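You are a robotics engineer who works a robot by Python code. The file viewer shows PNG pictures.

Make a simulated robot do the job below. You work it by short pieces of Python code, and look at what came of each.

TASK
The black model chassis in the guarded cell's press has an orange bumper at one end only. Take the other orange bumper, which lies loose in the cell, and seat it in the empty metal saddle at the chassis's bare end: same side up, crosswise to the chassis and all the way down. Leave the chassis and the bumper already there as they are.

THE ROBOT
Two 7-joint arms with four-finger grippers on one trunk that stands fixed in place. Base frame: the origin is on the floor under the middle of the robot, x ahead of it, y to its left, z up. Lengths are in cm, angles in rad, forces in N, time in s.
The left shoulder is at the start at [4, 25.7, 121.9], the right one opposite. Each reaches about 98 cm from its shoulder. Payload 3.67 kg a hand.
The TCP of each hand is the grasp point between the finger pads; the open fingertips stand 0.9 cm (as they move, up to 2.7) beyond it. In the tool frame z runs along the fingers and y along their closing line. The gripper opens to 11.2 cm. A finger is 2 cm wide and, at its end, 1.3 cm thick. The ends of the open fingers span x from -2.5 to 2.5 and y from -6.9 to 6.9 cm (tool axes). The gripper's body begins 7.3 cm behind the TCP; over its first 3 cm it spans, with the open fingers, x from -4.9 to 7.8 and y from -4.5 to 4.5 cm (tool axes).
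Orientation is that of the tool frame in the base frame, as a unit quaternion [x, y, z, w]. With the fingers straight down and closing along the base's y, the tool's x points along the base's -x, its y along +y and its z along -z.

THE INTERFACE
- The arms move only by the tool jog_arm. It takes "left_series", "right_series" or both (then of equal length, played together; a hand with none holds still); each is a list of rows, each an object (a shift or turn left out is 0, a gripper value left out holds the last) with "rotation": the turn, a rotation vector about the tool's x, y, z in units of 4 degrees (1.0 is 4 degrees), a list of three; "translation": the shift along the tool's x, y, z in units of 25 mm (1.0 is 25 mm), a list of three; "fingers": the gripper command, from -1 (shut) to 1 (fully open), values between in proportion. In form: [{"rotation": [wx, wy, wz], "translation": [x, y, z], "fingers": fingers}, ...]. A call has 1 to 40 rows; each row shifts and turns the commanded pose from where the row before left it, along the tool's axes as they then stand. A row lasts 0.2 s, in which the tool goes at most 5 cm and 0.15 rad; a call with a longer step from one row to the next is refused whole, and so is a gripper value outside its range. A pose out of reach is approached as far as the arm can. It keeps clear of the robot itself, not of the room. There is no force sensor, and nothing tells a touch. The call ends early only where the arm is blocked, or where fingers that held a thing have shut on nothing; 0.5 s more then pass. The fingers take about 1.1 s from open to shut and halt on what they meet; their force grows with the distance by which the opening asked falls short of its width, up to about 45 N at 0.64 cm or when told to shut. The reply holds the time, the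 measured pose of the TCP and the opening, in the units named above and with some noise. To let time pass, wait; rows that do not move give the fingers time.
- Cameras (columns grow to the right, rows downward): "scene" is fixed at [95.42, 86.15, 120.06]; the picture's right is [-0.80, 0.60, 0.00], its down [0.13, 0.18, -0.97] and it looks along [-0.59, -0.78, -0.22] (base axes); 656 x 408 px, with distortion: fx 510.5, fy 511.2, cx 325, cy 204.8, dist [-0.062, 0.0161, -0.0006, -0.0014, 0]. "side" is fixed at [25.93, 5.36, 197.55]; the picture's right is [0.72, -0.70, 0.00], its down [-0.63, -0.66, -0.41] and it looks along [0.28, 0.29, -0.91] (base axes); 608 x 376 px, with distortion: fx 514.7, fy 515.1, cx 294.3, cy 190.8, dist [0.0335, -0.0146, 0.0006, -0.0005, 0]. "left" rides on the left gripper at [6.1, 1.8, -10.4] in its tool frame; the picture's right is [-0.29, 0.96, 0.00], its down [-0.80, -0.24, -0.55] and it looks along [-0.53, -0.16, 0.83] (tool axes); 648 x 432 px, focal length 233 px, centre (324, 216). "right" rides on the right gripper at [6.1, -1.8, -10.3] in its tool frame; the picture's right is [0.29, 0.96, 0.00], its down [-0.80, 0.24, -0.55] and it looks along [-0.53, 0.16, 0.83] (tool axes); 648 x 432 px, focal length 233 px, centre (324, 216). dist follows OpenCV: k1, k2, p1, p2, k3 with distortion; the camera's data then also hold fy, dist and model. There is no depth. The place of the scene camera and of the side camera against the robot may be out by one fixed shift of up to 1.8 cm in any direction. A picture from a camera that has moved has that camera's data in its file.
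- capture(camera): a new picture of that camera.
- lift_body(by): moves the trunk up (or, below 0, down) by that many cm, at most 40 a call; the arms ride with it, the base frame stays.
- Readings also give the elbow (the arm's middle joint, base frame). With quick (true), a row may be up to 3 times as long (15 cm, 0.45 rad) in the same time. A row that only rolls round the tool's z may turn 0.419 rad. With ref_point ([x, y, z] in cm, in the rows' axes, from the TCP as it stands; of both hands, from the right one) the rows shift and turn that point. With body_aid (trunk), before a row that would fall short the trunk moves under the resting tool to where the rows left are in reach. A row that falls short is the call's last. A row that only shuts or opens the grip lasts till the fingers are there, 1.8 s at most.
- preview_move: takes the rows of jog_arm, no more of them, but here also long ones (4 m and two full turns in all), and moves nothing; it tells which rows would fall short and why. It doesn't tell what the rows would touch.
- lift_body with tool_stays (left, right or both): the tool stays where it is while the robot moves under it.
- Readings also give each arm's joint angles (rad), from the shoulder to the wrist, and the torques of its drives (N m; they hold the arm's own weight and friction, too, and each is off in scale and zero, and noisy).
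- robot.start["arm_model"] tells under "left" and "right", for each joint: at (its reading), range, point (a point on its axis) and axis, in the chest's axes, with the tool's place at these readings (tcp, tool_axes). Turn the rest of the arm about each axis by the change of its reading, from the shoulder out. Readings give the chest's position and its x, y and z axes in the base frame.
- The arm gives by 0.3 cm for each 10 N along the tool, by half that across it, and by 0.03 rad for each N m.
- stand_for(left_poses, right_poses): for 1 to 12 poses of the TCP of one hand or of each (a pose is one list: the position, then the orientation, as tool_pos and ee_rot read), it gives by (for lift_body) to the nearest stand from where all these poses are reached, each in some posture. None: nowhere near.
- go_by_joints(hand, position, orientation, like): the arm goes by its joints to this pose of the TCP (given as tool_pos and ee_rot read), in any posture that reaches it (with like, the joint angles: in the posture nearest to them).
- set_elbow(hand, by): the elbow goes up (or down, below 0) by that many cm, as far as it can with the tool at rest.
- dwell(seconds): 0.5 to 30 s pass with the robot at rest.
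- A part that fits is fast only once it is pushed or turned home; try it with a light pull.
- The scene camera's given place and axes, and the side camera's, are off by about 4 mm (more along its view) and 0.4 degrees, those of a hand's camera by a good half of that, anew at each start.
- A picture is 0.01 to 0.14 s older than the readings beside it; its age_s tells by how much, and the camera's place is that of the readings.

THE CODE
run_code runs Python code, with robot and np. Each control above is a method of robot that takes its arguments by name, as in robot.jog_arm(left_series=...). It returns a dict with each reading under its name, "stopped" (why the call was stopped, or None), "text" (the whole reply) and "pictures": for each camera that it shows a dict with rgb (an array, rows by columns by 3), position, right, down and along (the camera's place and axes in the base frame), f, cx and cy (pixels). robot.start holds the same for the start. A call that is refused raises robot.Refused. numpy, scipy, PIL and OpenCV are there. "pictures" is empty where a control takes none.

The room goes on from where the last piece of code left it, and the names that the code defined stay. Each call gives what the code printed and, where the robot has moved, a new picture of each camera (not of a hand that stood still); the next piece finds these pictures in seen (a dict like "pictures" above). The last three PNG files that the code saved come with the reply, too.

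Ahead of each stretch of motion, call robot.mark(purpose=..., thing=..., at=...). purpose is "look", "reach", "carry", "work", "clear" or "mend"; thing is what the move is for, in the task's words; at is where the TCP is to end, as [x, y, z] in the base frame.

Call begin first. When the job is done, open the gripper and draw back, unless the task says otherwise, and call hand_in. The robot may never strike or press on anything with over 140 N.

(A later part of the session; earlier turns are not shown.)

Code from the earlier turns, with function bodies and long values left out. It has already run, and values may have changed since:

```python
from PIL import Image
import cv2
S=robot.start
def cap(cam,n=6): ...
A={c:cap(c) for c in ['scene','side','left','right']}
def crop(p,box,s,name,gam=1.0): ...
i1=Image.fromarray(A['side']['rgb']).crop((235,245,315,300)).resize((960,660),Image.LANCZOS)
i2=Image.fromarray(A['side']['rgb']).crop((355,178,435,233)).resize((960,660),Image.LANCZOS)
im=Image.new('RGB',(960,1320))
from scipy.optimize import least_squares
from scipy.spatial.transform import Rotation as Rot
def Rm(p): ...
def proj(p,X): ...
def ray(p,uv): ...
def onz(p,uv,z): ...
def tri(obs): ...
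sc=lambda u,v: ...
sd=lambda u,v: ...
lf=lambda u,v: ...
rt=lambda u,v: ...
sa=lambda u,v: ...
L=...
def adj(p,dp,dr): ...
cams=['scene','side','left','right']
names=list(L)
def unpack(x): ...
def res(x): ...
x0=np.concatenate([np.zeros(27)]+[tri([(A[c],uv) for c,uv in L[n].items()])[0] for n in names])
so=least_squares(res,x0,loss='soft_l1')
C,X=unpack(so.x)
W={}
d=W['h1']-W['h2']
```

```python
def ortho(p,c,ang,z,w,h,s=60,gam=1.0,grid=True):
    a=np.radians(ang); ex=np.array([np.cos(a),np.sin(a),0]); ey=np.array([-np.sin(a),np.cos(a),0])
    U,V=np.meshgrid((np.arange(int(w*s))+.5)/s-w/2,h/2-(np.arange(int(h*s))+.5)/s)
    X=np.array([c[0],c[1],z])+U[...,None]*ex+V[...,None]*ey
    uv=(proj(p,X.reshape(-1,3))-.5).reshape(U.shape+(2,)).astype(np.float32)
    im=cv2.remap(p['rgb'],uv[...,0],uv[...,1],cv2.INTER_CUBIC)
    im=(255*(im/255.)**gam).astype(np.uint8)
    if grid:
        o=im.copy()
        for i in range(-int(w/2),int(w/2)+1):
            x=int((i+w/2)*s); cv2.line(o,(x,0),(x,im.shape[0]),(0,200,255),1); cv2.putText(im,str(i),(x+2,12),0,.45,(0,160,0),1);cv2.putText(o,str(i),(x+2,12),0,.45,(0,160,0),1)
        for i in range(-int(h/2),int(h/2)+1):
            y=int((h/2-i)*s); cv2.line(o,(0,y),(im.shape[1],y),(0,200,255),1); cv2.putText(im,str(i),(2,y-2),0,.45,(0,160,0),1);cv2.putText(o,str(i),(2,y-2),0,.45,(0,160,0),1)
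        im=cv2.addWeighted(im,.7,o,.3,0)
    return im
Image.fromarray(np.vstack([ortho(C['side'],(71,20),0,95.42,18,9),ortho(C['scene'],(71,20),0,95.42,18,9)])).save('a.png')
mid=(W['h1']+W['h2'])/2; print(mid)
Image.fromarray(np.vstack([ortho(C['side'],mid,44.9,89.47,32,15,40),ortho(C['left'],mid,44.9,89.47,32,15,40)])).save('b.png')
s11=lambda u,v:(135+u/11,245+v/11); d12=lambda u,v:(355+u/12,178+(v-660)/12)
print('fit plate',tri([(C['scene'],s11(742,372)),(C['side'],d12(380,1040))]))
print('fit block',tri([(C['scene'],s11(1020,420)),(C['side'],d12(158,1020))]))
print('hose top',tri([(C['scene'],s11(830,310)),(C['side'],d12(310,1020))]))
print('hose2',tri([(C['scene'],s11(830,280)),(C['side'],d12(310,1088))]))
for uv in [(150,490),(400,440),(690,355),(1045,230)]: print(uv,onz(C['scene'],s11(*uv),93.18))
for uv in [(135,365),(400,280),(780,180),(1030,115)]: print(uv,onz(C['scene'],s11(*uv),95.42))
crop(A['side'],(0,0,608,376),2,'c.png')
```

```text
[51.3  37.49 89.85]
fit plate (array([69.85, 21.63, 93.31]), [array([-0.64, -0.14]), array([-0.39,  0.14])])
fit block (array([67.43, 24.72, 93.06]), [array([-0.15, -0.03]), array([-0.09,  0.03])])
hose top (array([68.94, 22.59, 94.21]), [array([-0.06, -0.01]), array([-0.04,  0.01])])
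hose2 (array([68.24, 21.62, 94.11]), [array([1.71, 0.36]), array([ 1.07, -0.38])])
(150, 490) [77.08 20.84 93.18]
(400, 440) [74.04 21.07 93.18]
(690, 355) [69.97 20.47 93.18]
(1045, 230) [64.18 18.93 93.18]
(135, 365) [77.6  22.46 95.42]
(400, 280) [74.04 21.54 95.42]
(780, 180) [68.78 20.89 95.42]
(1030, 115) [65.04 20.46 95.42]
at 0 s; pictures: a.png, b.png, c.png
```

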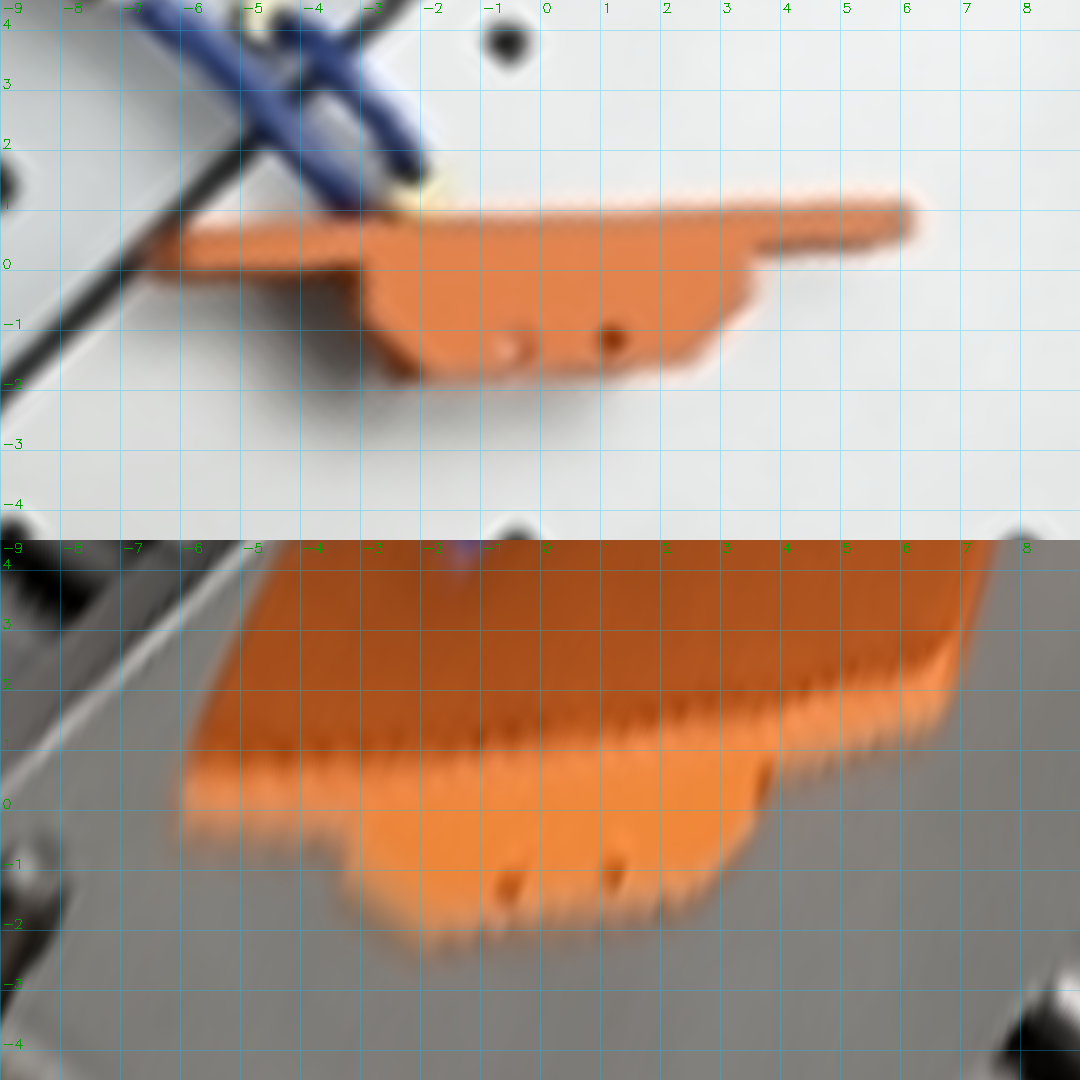

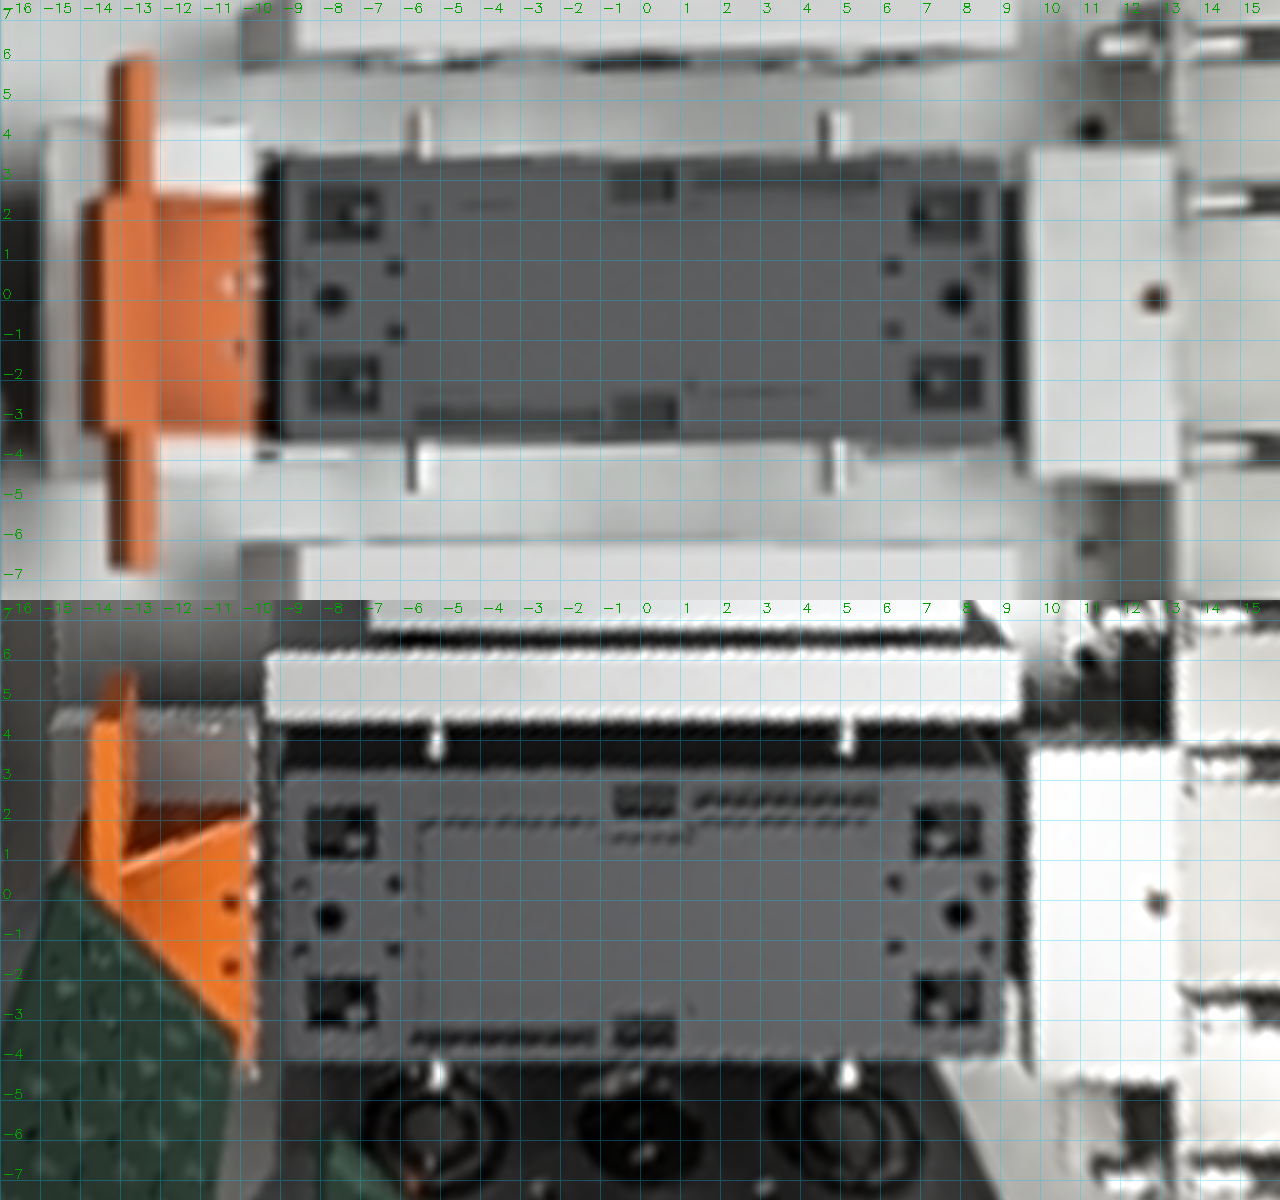

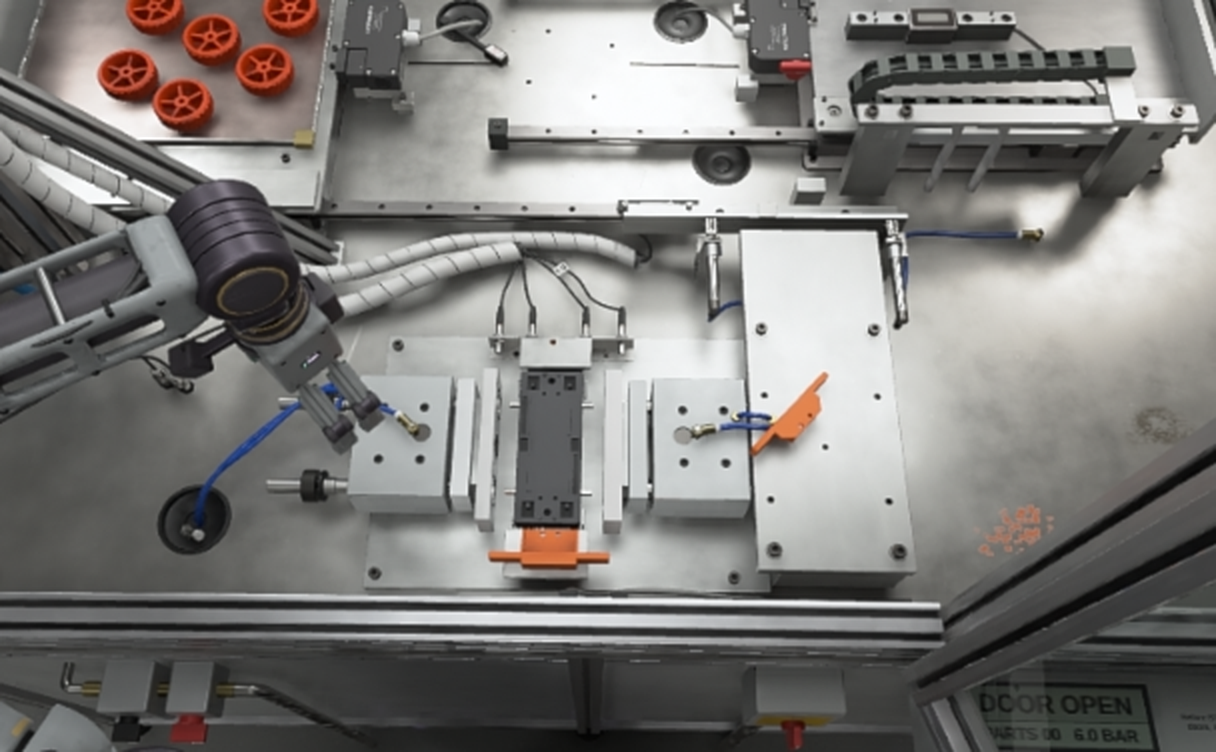

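```python
for c in ['scene','side']:
    r=cap(c,20)['rgb']; A[c]['rgb']=r; C[c]['rgb']=r
crop(A['side'],(368,180,420,234),20,'a.png',0.8)
# view of the bar face in its own plane
def planeview(p,o,ex,ey,w,h,s=70,gam=1.0):
    U,V=np.meshgrid((np.arange(int(w*s))+.5)/s-w/2,h/2-(np.arange(int(h*s))+.5)/s)
    X=np.array(o)+U[...,None]*np.array(ex)+V[...,None]*np.array(ey)
    uv=(proj(p,X.reshape(-1,3))-.5).reshape(U.shape+(2,)).astype(np.float32)
    im=cv2.remap(p['rgb'],uv[...,0],uv[...,1],cv2.INTER_CUBIC); im=(255*(im/255.)**gam).astype(np.uint8); o=im.copy()
    for i in range(-int(w/2),int(w/2)+1):
        x=int((i+w/2)*s); cv2.line(o,(x,0),(x,im.shape[0]),(0,200,255),1); cv2.putText(im,str(i),(x+2,12),0,.45,(0,255,0),1)
    for i in range(-int(h/2),int(h/2)+1):
        y=int((h/2-i)*s); cv2.line(o,(0,y),(im.shape[1],y),(0,200,255),1); cv2.putText(im,str(i),(2,y-2),0,.45,(0,255,0),1)
    return cv2.addWeighted(im,.7,o,.3,0)
a=np.radians(3)
Image.fromarray(planeview(C['scene'],(71.2,20.9,93.18),(np.cos(a),np.sin(a),0),(0,0,1),16,8)).save('b.png')
print('post',tri([(C['scene'],(150,252)),(C['side'],(468,318))]))
for uv in [(470,303),(470,320),(455,345),(0,296)]: print(onz(C['side'],uv,90))
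print('bolts',[tri([(C['scene'],a_),(C['side'],b_)]) for a_,b_ in [(sa(318,460),sd(803,70)),(sa(713,78),sd(836,622)),((76,298),sd(1085,72)),(sa(285,58),(449,275.5))]])
print('p2',tri([(C['scene'],sa(205,148)),(C['side'],(444.5,250.5))]), tri([(C['scene'],(114,282.3)),(C['side'],(438.7,198.2))]))
```

```text
post (array([67.08, -5.96, 88.88]), [array([7.32, 1.95]), array([ 6.24, -2.64])])
[68.06 -3.7  90.  ]
[65.3  -5.83 90.  ]
[59.22 -6.79 90.  ]
[-0.72 65.31 90.  ]
bolts [(array([77.  , 29.81, 93.99]), [array([0.18, 0.04]), array([ 0.09, -0.04])]), (array([59.02, 11.9 , 94.03]), [array([0.05, 0.01]), array([ 0.04, -0.01])]), (array([85.95, 20.89, 94.19]), [array([0.89, 0.27]), array([ 0.43, -0.26])]), (array([67.93,  3.01, 94.03]), [array([0.27, 0.08]), array([ 0.21, -0.09])])]
p2 (array([71.71,  7.04, 93.23]), [array([-0.12, -0.04]), array([-0.09,  0.04])]) (array([80.18, 15.49, 93.21]), [array([-0.07, -0.02]), array([-0.04,  0.02])])
at 0 s; pictures: a.png, b.png
```

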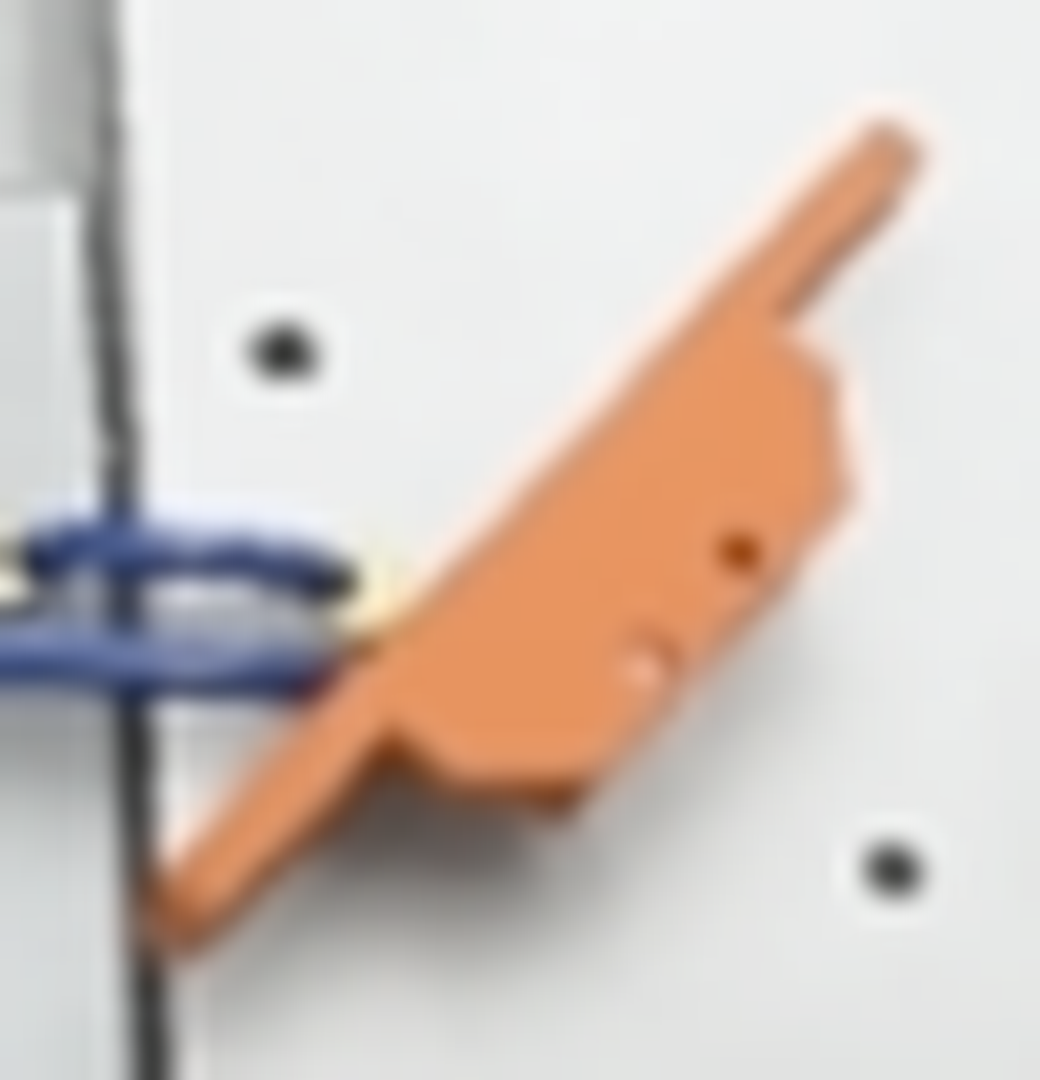

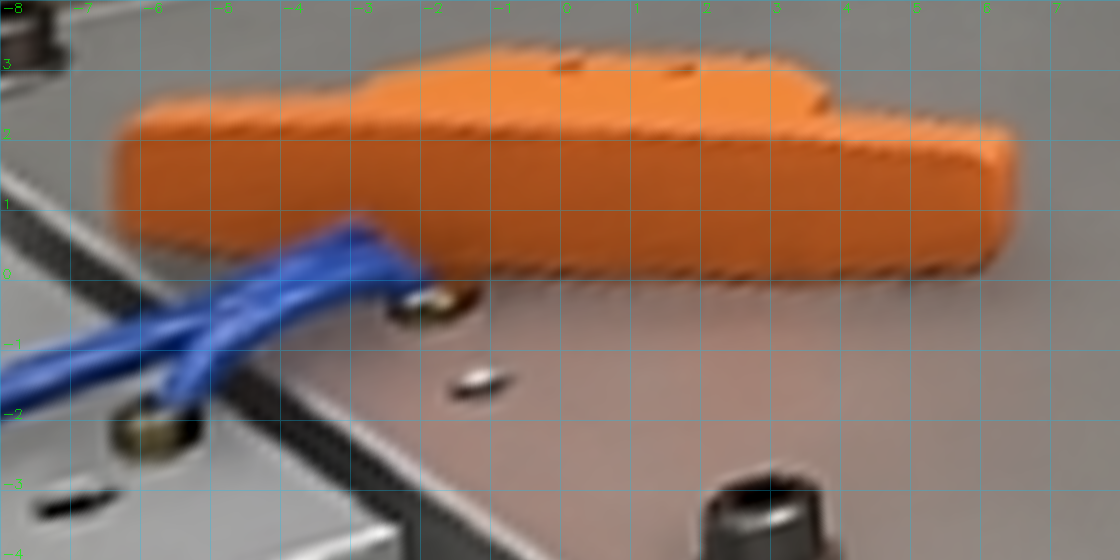

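```python
from scipy.interpolate import CubicSpline, PchipInterpolator
R0=Rot.from_quat([0,1,0,0])
def Ryaw(deg): return Rot.from_euler('z',deg,degrees=True)*R0
def g(op): return float(np.clip(op/11.2*2-1,-1,1))
state={'p':np.array(S['left_tool_pos'],float),'R':Rot.from_quat(S['left_ee_rot'])}
def bez(pts,t):
    pts=[np.array(p,float) for p in pts]
    while len(pts)>1: pts=[a*(1-t)+b*t for a,b in zip(pts[:-1],pts[1:])]
    return pts[0]
sm=lambda t:(lambda x:x*x*(3-2*x))(np.clip(t,0,1))
def to_rows(poses,fing=None):
    p,R=state['p'],state['R']; rows=[]
    for i,(q,Q) in enumerate(poses):
        r={'translation':(R.inv().apply(q-p)/2.5).tolist(),'rotation':(np.degrees((R.inv()*Q).as_rotvec())/4).tolist()}
        if fing is not None and fing[i] is not None: r['fingers']=fing[i]
        rows.append(r); p,R=q,Q
    return rows
def path(ctrl,Q,n,rot=(0,1)):
    pts=[state['p']]+list(ctrl); T=np.linspace(0,1,400); B=np.array([bez(pts,t) for t in T])
    s=np.r_[0,np.cumsum(np.linalg.norm(np.diff(B,axis=0),axis=1))]; s/=s[-1]
    rv=(state['R'].inv()*Q).as_rotvec(); out=[]
    for i in range(1,n+1):
        u=sm(i/n); out.append((bez(pts,np.interp(u,s,T)),state['R']*Rot.from_rotvec(rv*sm((u-rot[0])/(rot[1]-rot[0])))))
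    return out
def run(rows):
    r=robot.jog_arm(left_series=rows)
    state['p']=np.array(r['left_tool_pos'],float); state['R']=Rot.from_quat(r['left_ee_rot']); state['r']=r
    print(r['stopped'],r['clock'],state['p'],np.degrees((state['R']*R0.inv()).as_rotvec()),r['left_opening'],r['left_joint torques'],r['left_elbow'],r['chest position'])
    return r
n=18
ps=path([(48,30,110),(56,19.5,104),(64.5,19,101.5)],Ryaw(3),n)
rows=to_rows(ps,[g(11.2+(5.5-11.2)*min(1,(i+1)/12)) for i in range(n)])
print(robot.preview_move(left_series=rows)['text'])
full=[ps[-1],(np.array([72.3,19.7,100]),Ryaw(3)),(np.array([72.3,19.7,96.6]),Ryaw(3)),(np.array([72.3,19.7,103]),Ryaw(3)),(np.array([60.3,44.5,101]),Ryaw(-45)),(np.array([60.3,44.5,92.8]),Ryaw(-45))]
print(robot.preview_move(left_series=to_rows(full))['text'])
```

```text
every row is in reach
every row is in reach
at 0 s; pictures: scene, side
```

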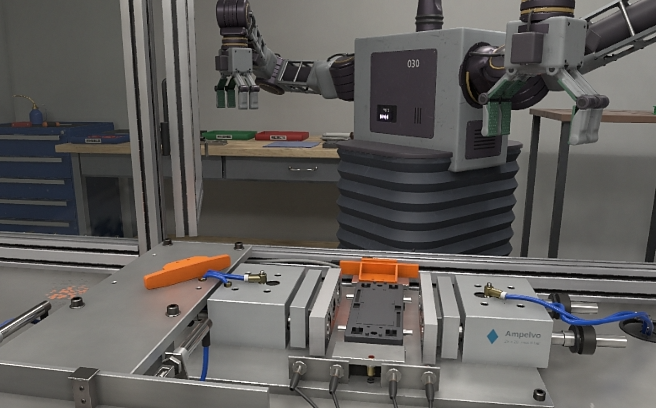

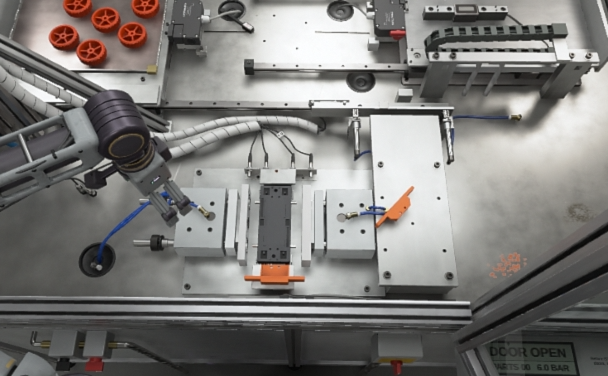

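```python
robot.mark(purpose='reach',thing='loose orange bumper',at=[64.5,19,101.5])
r=run(rows)
def capc(c,n=6):
    p=cap(c,n); i=cams.index(c)
    return adj(p,so.x[3+6*i:6+6*i]+so.x[:3],so.x[6+6*i:9+6*i]) if i<2 else p
B={c:capc(c) for c in ['scene','side','left']}
crop(B['left'],(0,0,648,432),2,'a.png')
uv=proj(B['left'],[71,19.7,94.5])[0]; print(uv)
crop(B['left'],(int(uv[0])-60,int(uv[1])-80,int(uv[0])+60,int(uv[1])+60),8,'b.png')
crop(B['scene'],(130,160,310,310),6,'c.png')
```

```text
None 4.9 [ 64.42  19.01 101.66] [-0.11  0.    2.75] 5.48 [27.22, 2.53, 12.06, -2.54, 0.14, -0.27, 0.02] [33.0, 42.63, 133.09] [0.48, -0.09, 121.76]
[348.94 223.45]
at 5 s; pictures: scene, left, side, a.png, b.png, c.png
```

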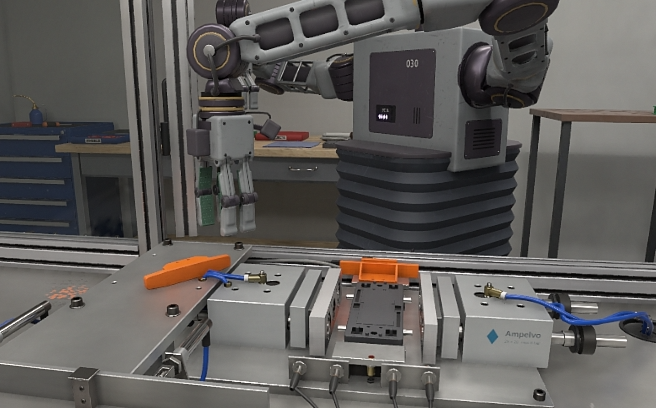

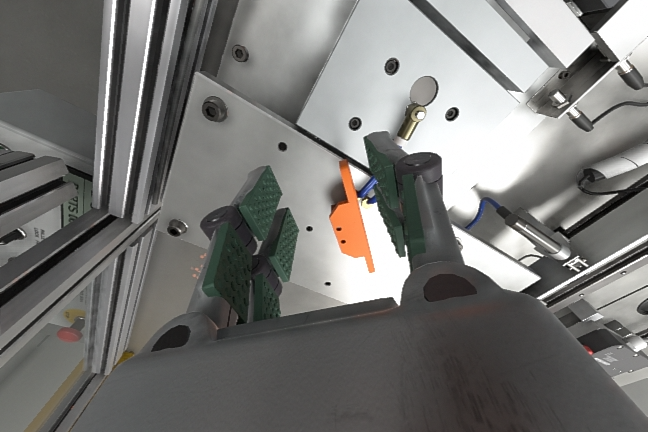

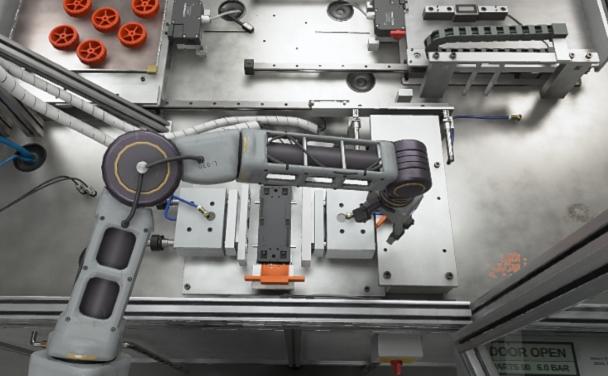

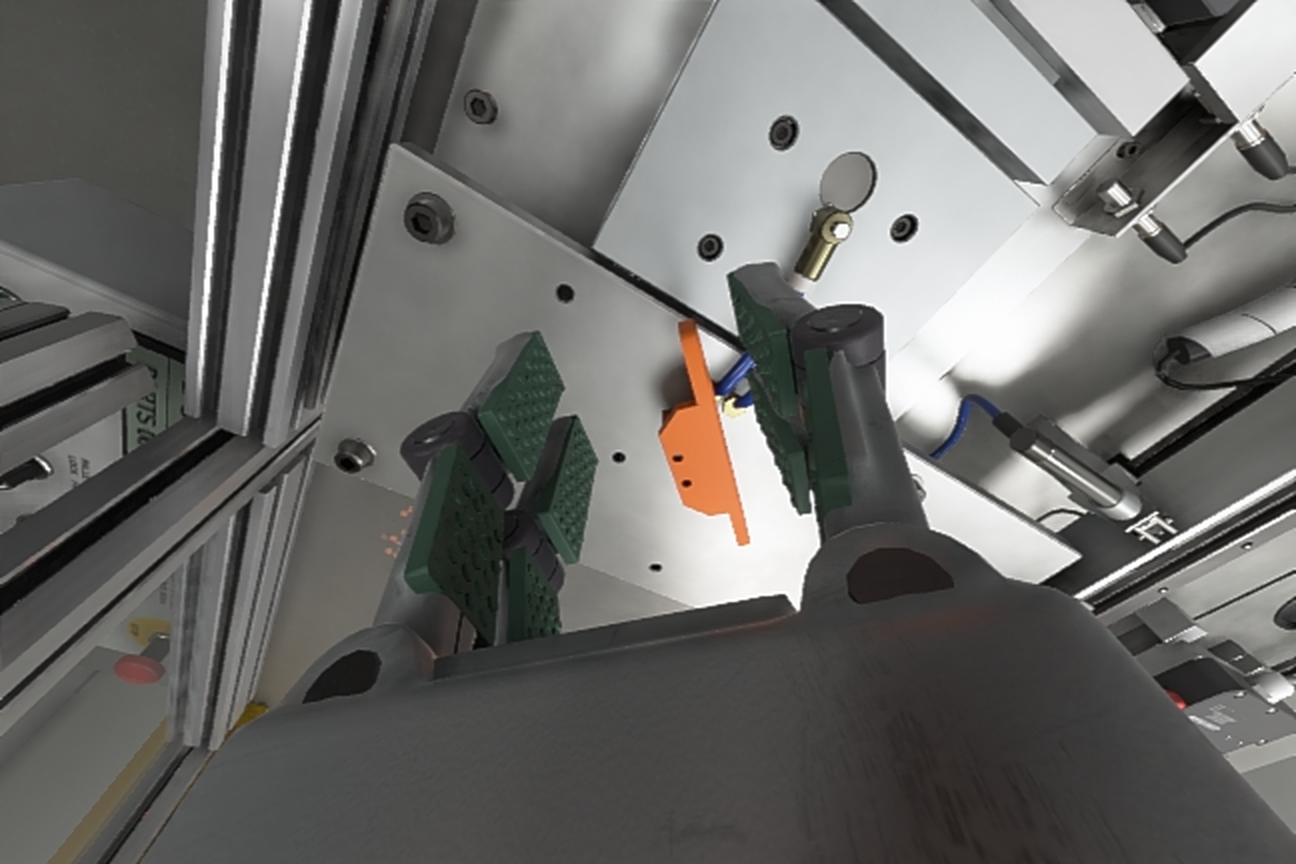

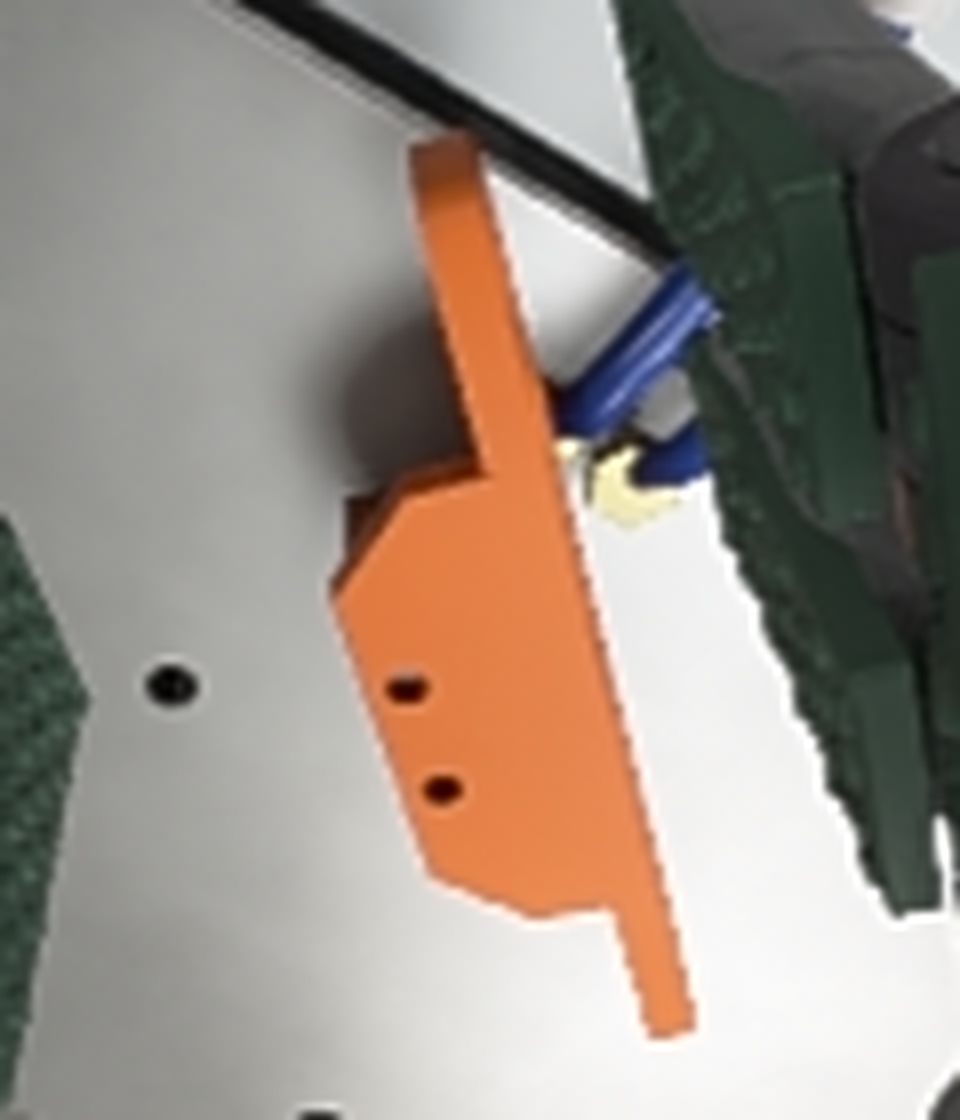

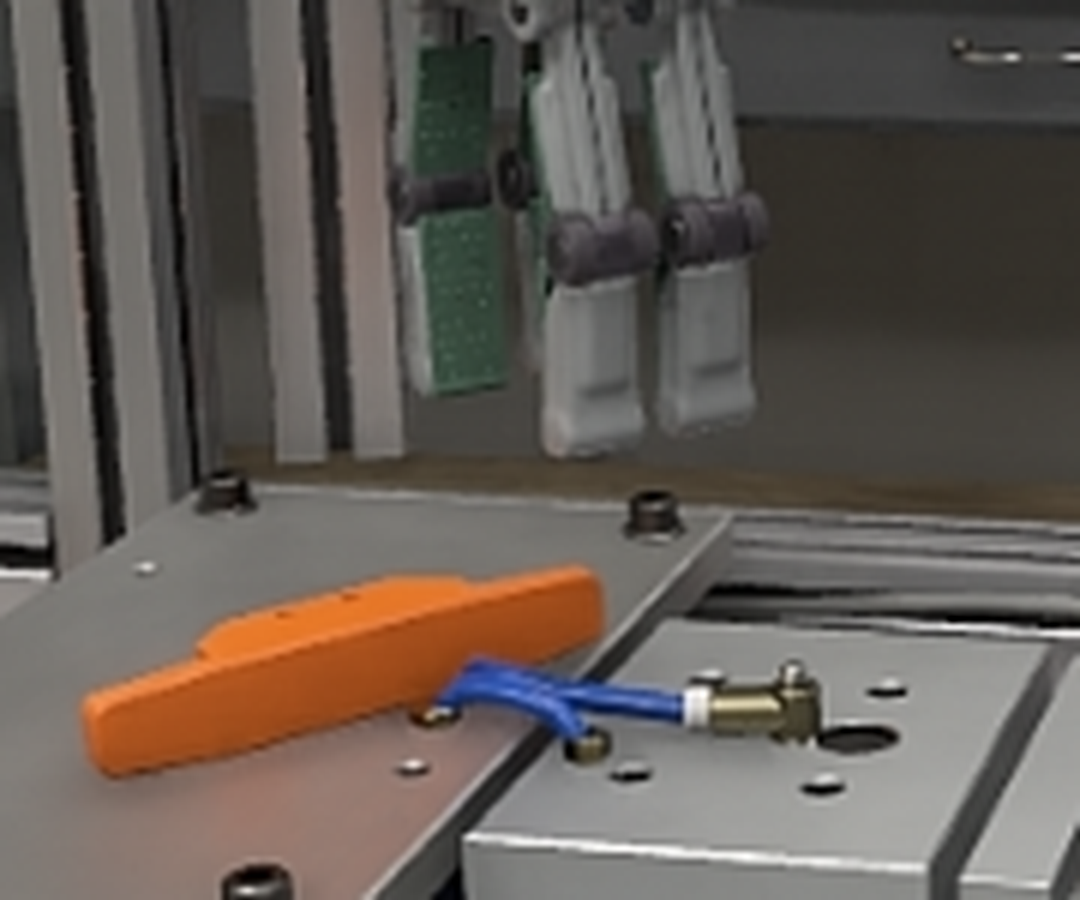

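```python
b8=lambda u,v:(288+u/8,143+v/8); a2=lambda u,v:(u/2,v/2)
L['bh1']['l2']=b8(442,789); L['bh2']['l2']=b8(407,687)
L['disc']['l2']=a2(848,181); L['c1']['l2']=a2(904,227); L['c3']['l2']=a2(783,132)
L['c4']=dict(side=sd(714,407),l2=a2(709,246))
L['p3']=dict(side=sd(963,367),l2=b8(171,686))
L['p4']=dict(side=sd(827,498),l2=a2(565,293))
L['p5']=dict(side=(438.7,198.2),scene=(114,282.3),l2=a2(656,567))
L['t1']=dict(side=(368+585/20,180+778/20),l2=b8(331,600))
L['t2']=dict(side=(368+855/20,180+497/20),l2=b8(430,877))
L['foot']=dict(side=(368+560/20,180+820/20),l2=b8(346,497))
for k in ['sadC','sadD','sbL']: L.pop(k,None)
RAW=dict(A); RAW['l2']=B['left']
TOOL={'left':Rot.from_quat(S['left_ee_rot']),'l2':state['R']}
def bundle():
    names=list(L)
    def unpack(x):
        C={}
        for i,c in enumerate(['scene','side']): C[c]=adj(RAW[c],x[3+6*i:6+6*i]+x[:3],x[6+6*i:9+6*i])
        C['right']=adj(RAW['right'],x[21:24],x[24:27])
        for c,T in TOOL.items(): C[c]=adj(RAW[c],T.apply(x[15:18]),T.apply(x[18:21]))
        return C,x[27:].reshape(-1,3)
    def res(x):
        C,X=unpack(x); r=[x[:3]/1.0]
        for i in range(4): r+= [x[3+6*i:6+6*i]/(0.3 if i<2 else 0.15), x[6+6*i:9+6*i]/np.radians(0.3 if i<2 else 0.2)]
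        for n,Xi in zip(names,X):
            for c,uv in L[n].items(): r.append((proj(C[c],Xi)[0]-uv)/(0.4 if n[:2] not in('sa','ch','sb','be','t1','t2','fo') else 1.0))
        return np.concatenate(r)
    x0=np.concatenate([np.zeros(27)]+[tri([(RAW[c],uv) for c,uv in L[n].items()])[0] for n in names])
    so=least_squares(res,x0,loss='soft_l1'); C,X=unpack(so.x)
    print(so.x[:3],so.x[15:18],np.degrees(so.x[18:21]))
    for n,Xi in zip(names,X): print(n,Xi,{c:np.round(proj(C[c],Xi)[0]-uv,1).tolist() for c,uv in L[n].items()})
    return so,C,dict(zip(names,X))
so,C,W=bundle()
Image.fromarray(np.vstack([ortho(C['side'],(71,20),0,W['bh1'][2],18,8),ortho(C['l2'],(71,20),0,W['bh1'][2],18,8)])).save('a.png')
tl=lambda X:state['R'].inv().apply(X-state['p'])
for s_,l_ in [((130+433/6,160+393/6),a2(598,460)),((130+508/6,160+386/6),a2(579,416))]:
    X,r=tri([(C['scene'],s_),(C['l2'],l_)]); print('tip',tl(X),r)
```

```text
[ 0.46 -0.56 -0.57] [ 0.05  0.01 -0.04] [-0.07 -0.    0.11]
red [60.47 46.56 89.43] {'scene': [-0.0, -0.0], 'side': [0.1, -0.1], 'left': [-0.0, -0.1], 'right': [0.1, -0.1]}
h1 [56.84 42.95 89.79] {'scene': [0.0, -0.0], 'side': [0.0, -0.2], 'left': [-0.0, 0.0], 'right': [0.0, -0.2]}
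h2 [45.82 31.95 89.84] {'scene': [-0.0, -0.0], 'side': [-0.2, 0.0], 'left': [-0.0, -0.2], 'right': [-0.1, 0.4]}
disc [61.79 27.25 92.51] {'scene': [-0.0, -0.1], 'side': [-0.0, 0.1], 'left': [0.0, -0.3], 'l2': [0.0, 0.1]}
c1 [63.94 29.35 92.56] {'scene': [0.1, 0.1], 'side': [0.1, 0.3], 'left': [-0.2, 0.1], 'l2': [0.1, 0.1]}
c2 [67.16 26.23 92.57] {'scene': [0.0, -0.0], 'side': [0.1, 0.1], 'left': [0.1, 0.0]}
c3 [59.65 25.01 92.55] {'scene': [0.0, 0.0], 'side': [-0.0, 0.1], 'left': [0.2, 0.3], 'l2': [-0.1, -0.1]}
p1 [71.51 24.2  93.08] {'scene': [0.0, 0.0], 'side': [0.0, -0.0]}
bh1 [72.32 18.84 95.31] {'scene': [0.1, 0.0], 'side': [0.1, -0.0], 'l2': [0.0, 0.0]}
bh2 [70.66 18.76 95.4 ] {'scene': [-0.3, -0.2], 'side': [-0.1, -0.5], 'l2': [-0.1, -0.3]}
be1 [77.48 20.91 94.96] {'scene': [0.3, 0.1], 'side': [0.4, -0.2]}
be2 [64.97 20.08 95.29] {'scene': [0.6, 0.1], 'side': [1.0, -0.2]}
sadA [64.02 43.84 89.41] {'scene': [-0.1, -0.2], 'side': [0.1, -0.0], 'left': [0.3, -0.4]}
sadB [58.17 49.63 89.45] {'scene': [0.0, 0.1], 'side': [-0.3, -0.4], 'left': [-0.4, 0.0]}
chA [60.19 41.4  89.73] {'scene': [0.1, 0.2], 'side': [-0.3, -0.1], 'left': [-0.3, 0.4]}
chB [55.03 46.14 89.64] {'scene': [0.1, 0.1], 'side': [-0.2, 0.8], 'left': [0.2, 0.8]}
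sbR [46.92 23.49 91.57] {'scene': [-0.4, 0.1], 'side': [-0.1, -0.0], 'right': [0.2, -0.2]}
c4 [62.71 21.81 92.98] {'side': [0.1, 0.0], 'l2': [0.0, -0.0]}
p3 [71.68 15.61 93.08] {'side': [-0.0, 0.0], 'l2': [0.0, 0.0]}
p4 [63.09 15.75 93.04] {'side': [-0.1, 0.0], 'l2': [-0.0, 0.0]}
p5 [80.27 15.52 93.06] {'side': [-0.2, 0.0], 'scene': [0.1, 0.1], 'l2': [-0.1, 0.2]}
t1 [68.97 18.27 95.95] {'side': [0.0, -0.4], 'l2': [-0.1, -0.1]}
t2 [73.69 18.43 95.25] {'side': [-0.0, -0.0], 'l2': [-0.0, -0.0]}
foot [69.47 18.41 93.14] {'side': [-0.0, 0.3], 'l2': [0.1, 0.1]}
tip [-2.72 -2.69  2.37] [array([0.19, 0.13]), array([-0.14,  0.46])]
tip [-0.81 -2.63  2.45] [array([-0.41, -0.24]), array([ 0.31, -1.03])]
at 5 s; pictures: a.png
```

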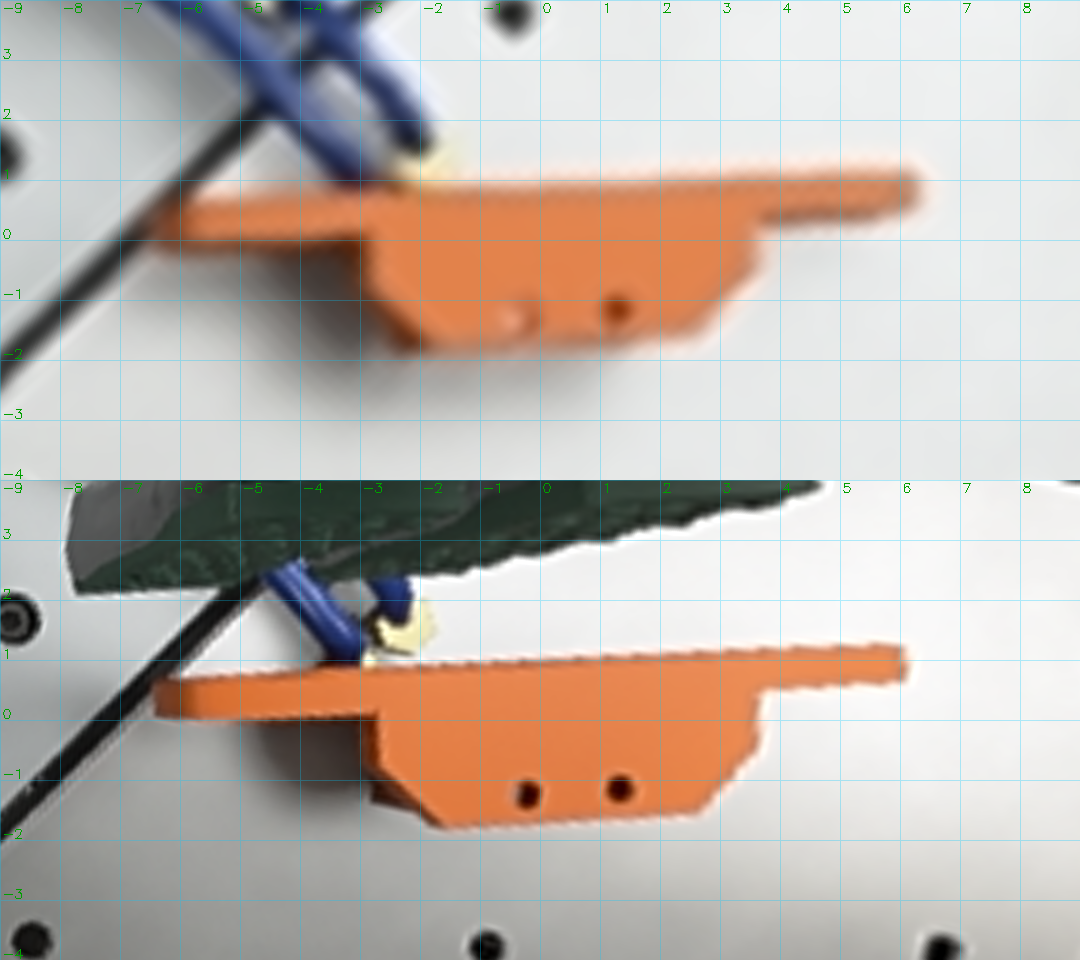

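```python
def capc(c,n=6):
    p=cap(c,n); x=so.x
    if c=='left': return adj(p,state['R'].apply(x[15:18]),state['R'].apply(x[18:21]))
    if c=='right': return adj(p,x[21:24],x[24:27])
    i=cams.index(c); return adj(p,x[3+6*i:6+6*i]+x[:3],x[6+6*i:9+6*i])
G=np.array([72.3,19.72,96.7]); RG=Rot.from_euler('y',1.6,degrees=True)*Ryaw(3)
robot.mark(purpose='reach',thing='loose orange bumper',at=G.tolist())
n=9
rows=to_rows(path([(71,19.7,101.6),(72.3,19.72,100.5),G],RG,n,(0,.7)),[g(4.6)]*n)
r=run(rows)
D={c:capc(c) for c in ['scene','left']}
crop(D['left'],(200,80,480,340),4,'a.png')
crop(D['scene'],(125,200,265,310),8,'b.png')
```

```text
None 6.3 [ 64.3   19.04 101.73] [0.   0.   2.75] 4.53 [27.27, 1.93, 12.06, -2.14, 0.08, -0.15, 0.03] [32.66, 42.85, 133.19] [0.48, -0.09, 121.76]
at 6 s; pictures: scene, left, side, a.png, b.png
```

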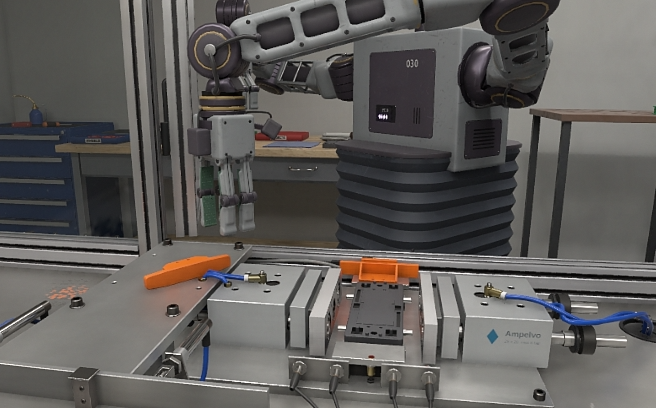

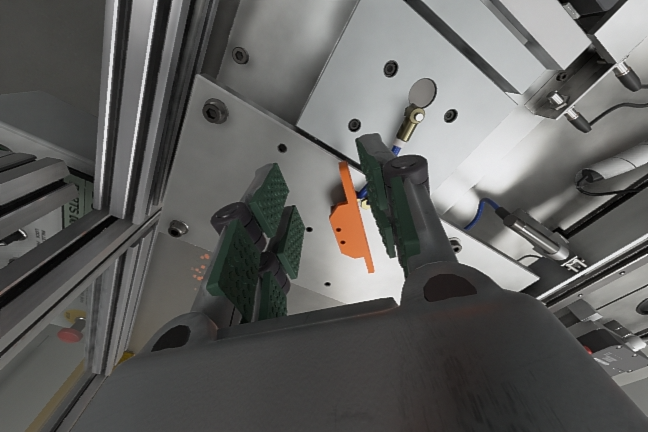

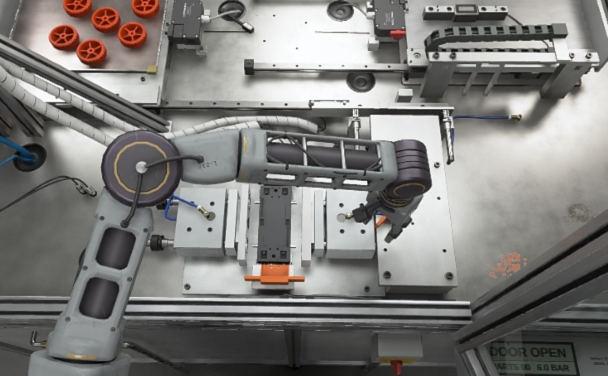

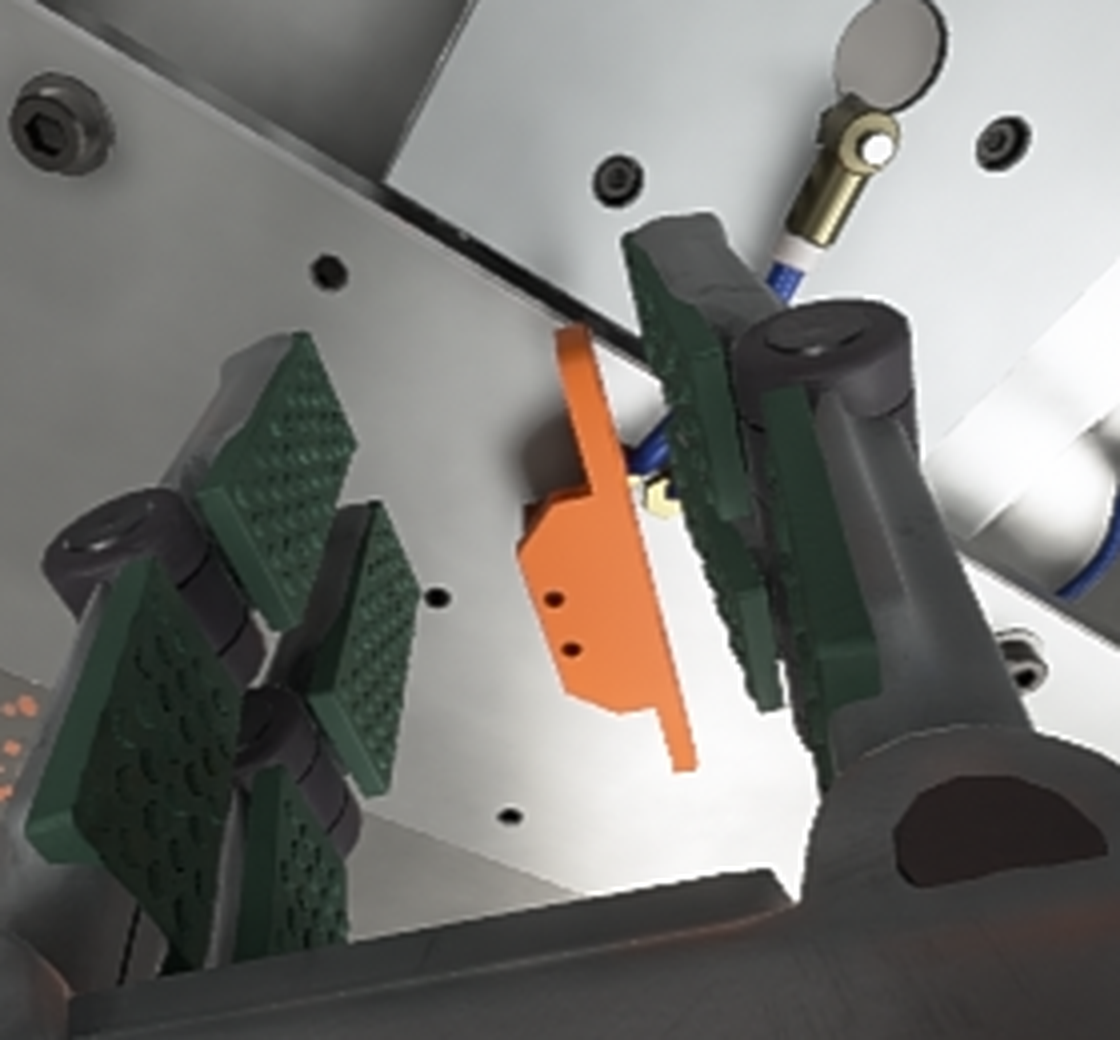

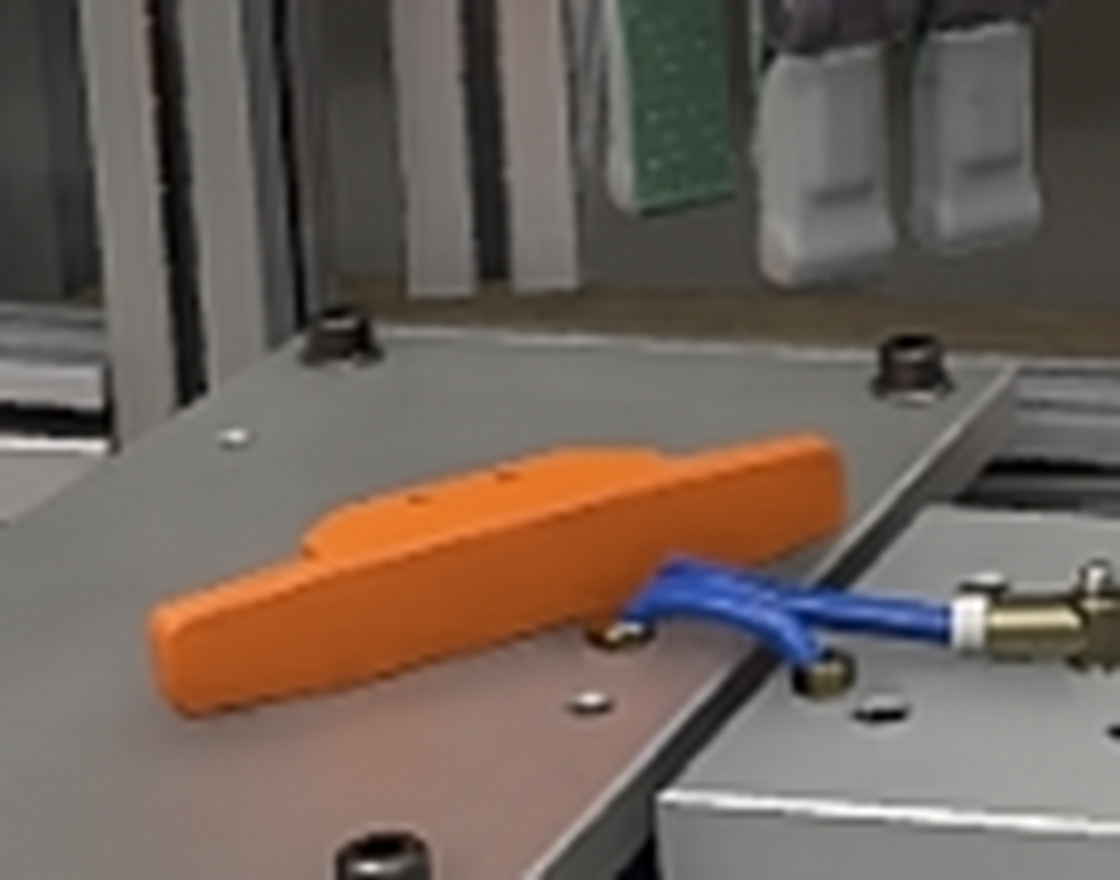

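```python
print(r['text'])
print(rows[:2])
rows=to_rows(path([(71,19.7,101.6),(72.3,19.72,100.5),G],RG,n,(0,.7)))
print(robot.preview_move(left_series=rows)['text'])
print(robot.stand_for(left_poses=[list(G)+list(RG.as_quat()),[72.3,19.7,101]+list(RG.as_quat()),[60.3,44.5,92.8]+list(Ryaw(-45).as_quat())])['text'])
```

```text
clock: 6.3
left_tool_pos: [64.3, 19.04, 101.73]
left_ee_rot: [-0.024, 1.0, 0.0, 0.0]
left_opening: 4.53
left_joint angles: [-1.147, 2.553, 1.016, 1.466, 1.962, -1.316, 0.78]
left_joint torques: [27.27, 1.93, 12.06, -2.14, 0.08, -0.15, 0.03]
left_elbow: [32.66, 42.85, 133.19]
left hand out of reach, approached as far as the arm can: row 1 (row 1: joint 1, 2 at its end (1 is at the shoulder); short by 0.5 cm and 0.0 rad)
right_tool_pos: [34.96, -34.73, 114.69]
right_ee_rot: [-0.001, 1.0, 0.0, -0.002]
right_opening: 11.23
right_joint angles: [1.18, 1.552, -0.714, 2.349, -1.237, 1.901, -2.292]
right_joint torques: [10.66, 5.97, 7.97, -3.47, 0.12, 0.16, -0.13]
right_elbow: [7.54, -60.59, 123.22]
left joints allow a turn about the tool's z of: [3.665, -2.094]
trunk travel left (down, up): [-34.0, 17.4]
chest position: [0.48, -0.09, 121.76]
chest axes: [[1.0, 0.0, -0.0041], [0.0, 1.0, 0.0009], [0.0041, -0.0009, 1.0]]
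[{'translation': [-0.14996419977806566, 0.00843357809644724, 0.001824821701793412], 'rotation': [-0.0003391300129921233, 0.0027773247588637638, -0.0004386517072984594], 'fingers': -0.1785714285714286}, {'translation': [-0.40179832569500373, 0.022058736489346743, 0.010418843512214367], 'rotation': [-0.0038379373936068867, 0.031431009164267235, -0.004964225299188987], 'fingers': -0.1785714285714286}]
left hand would fall short: row 2, 3, 4, 5, 6, 7, 9 (row 2: joint 1, 2 at its end (1 is at the shoulder); short by 1.0 cm and 0.0 rad; another posture of the arm reaches the last pose; with body_aid the robot looks for a place from which the rows are in reach)
by: 0.0
at 6 s; pictures: scene, side
```

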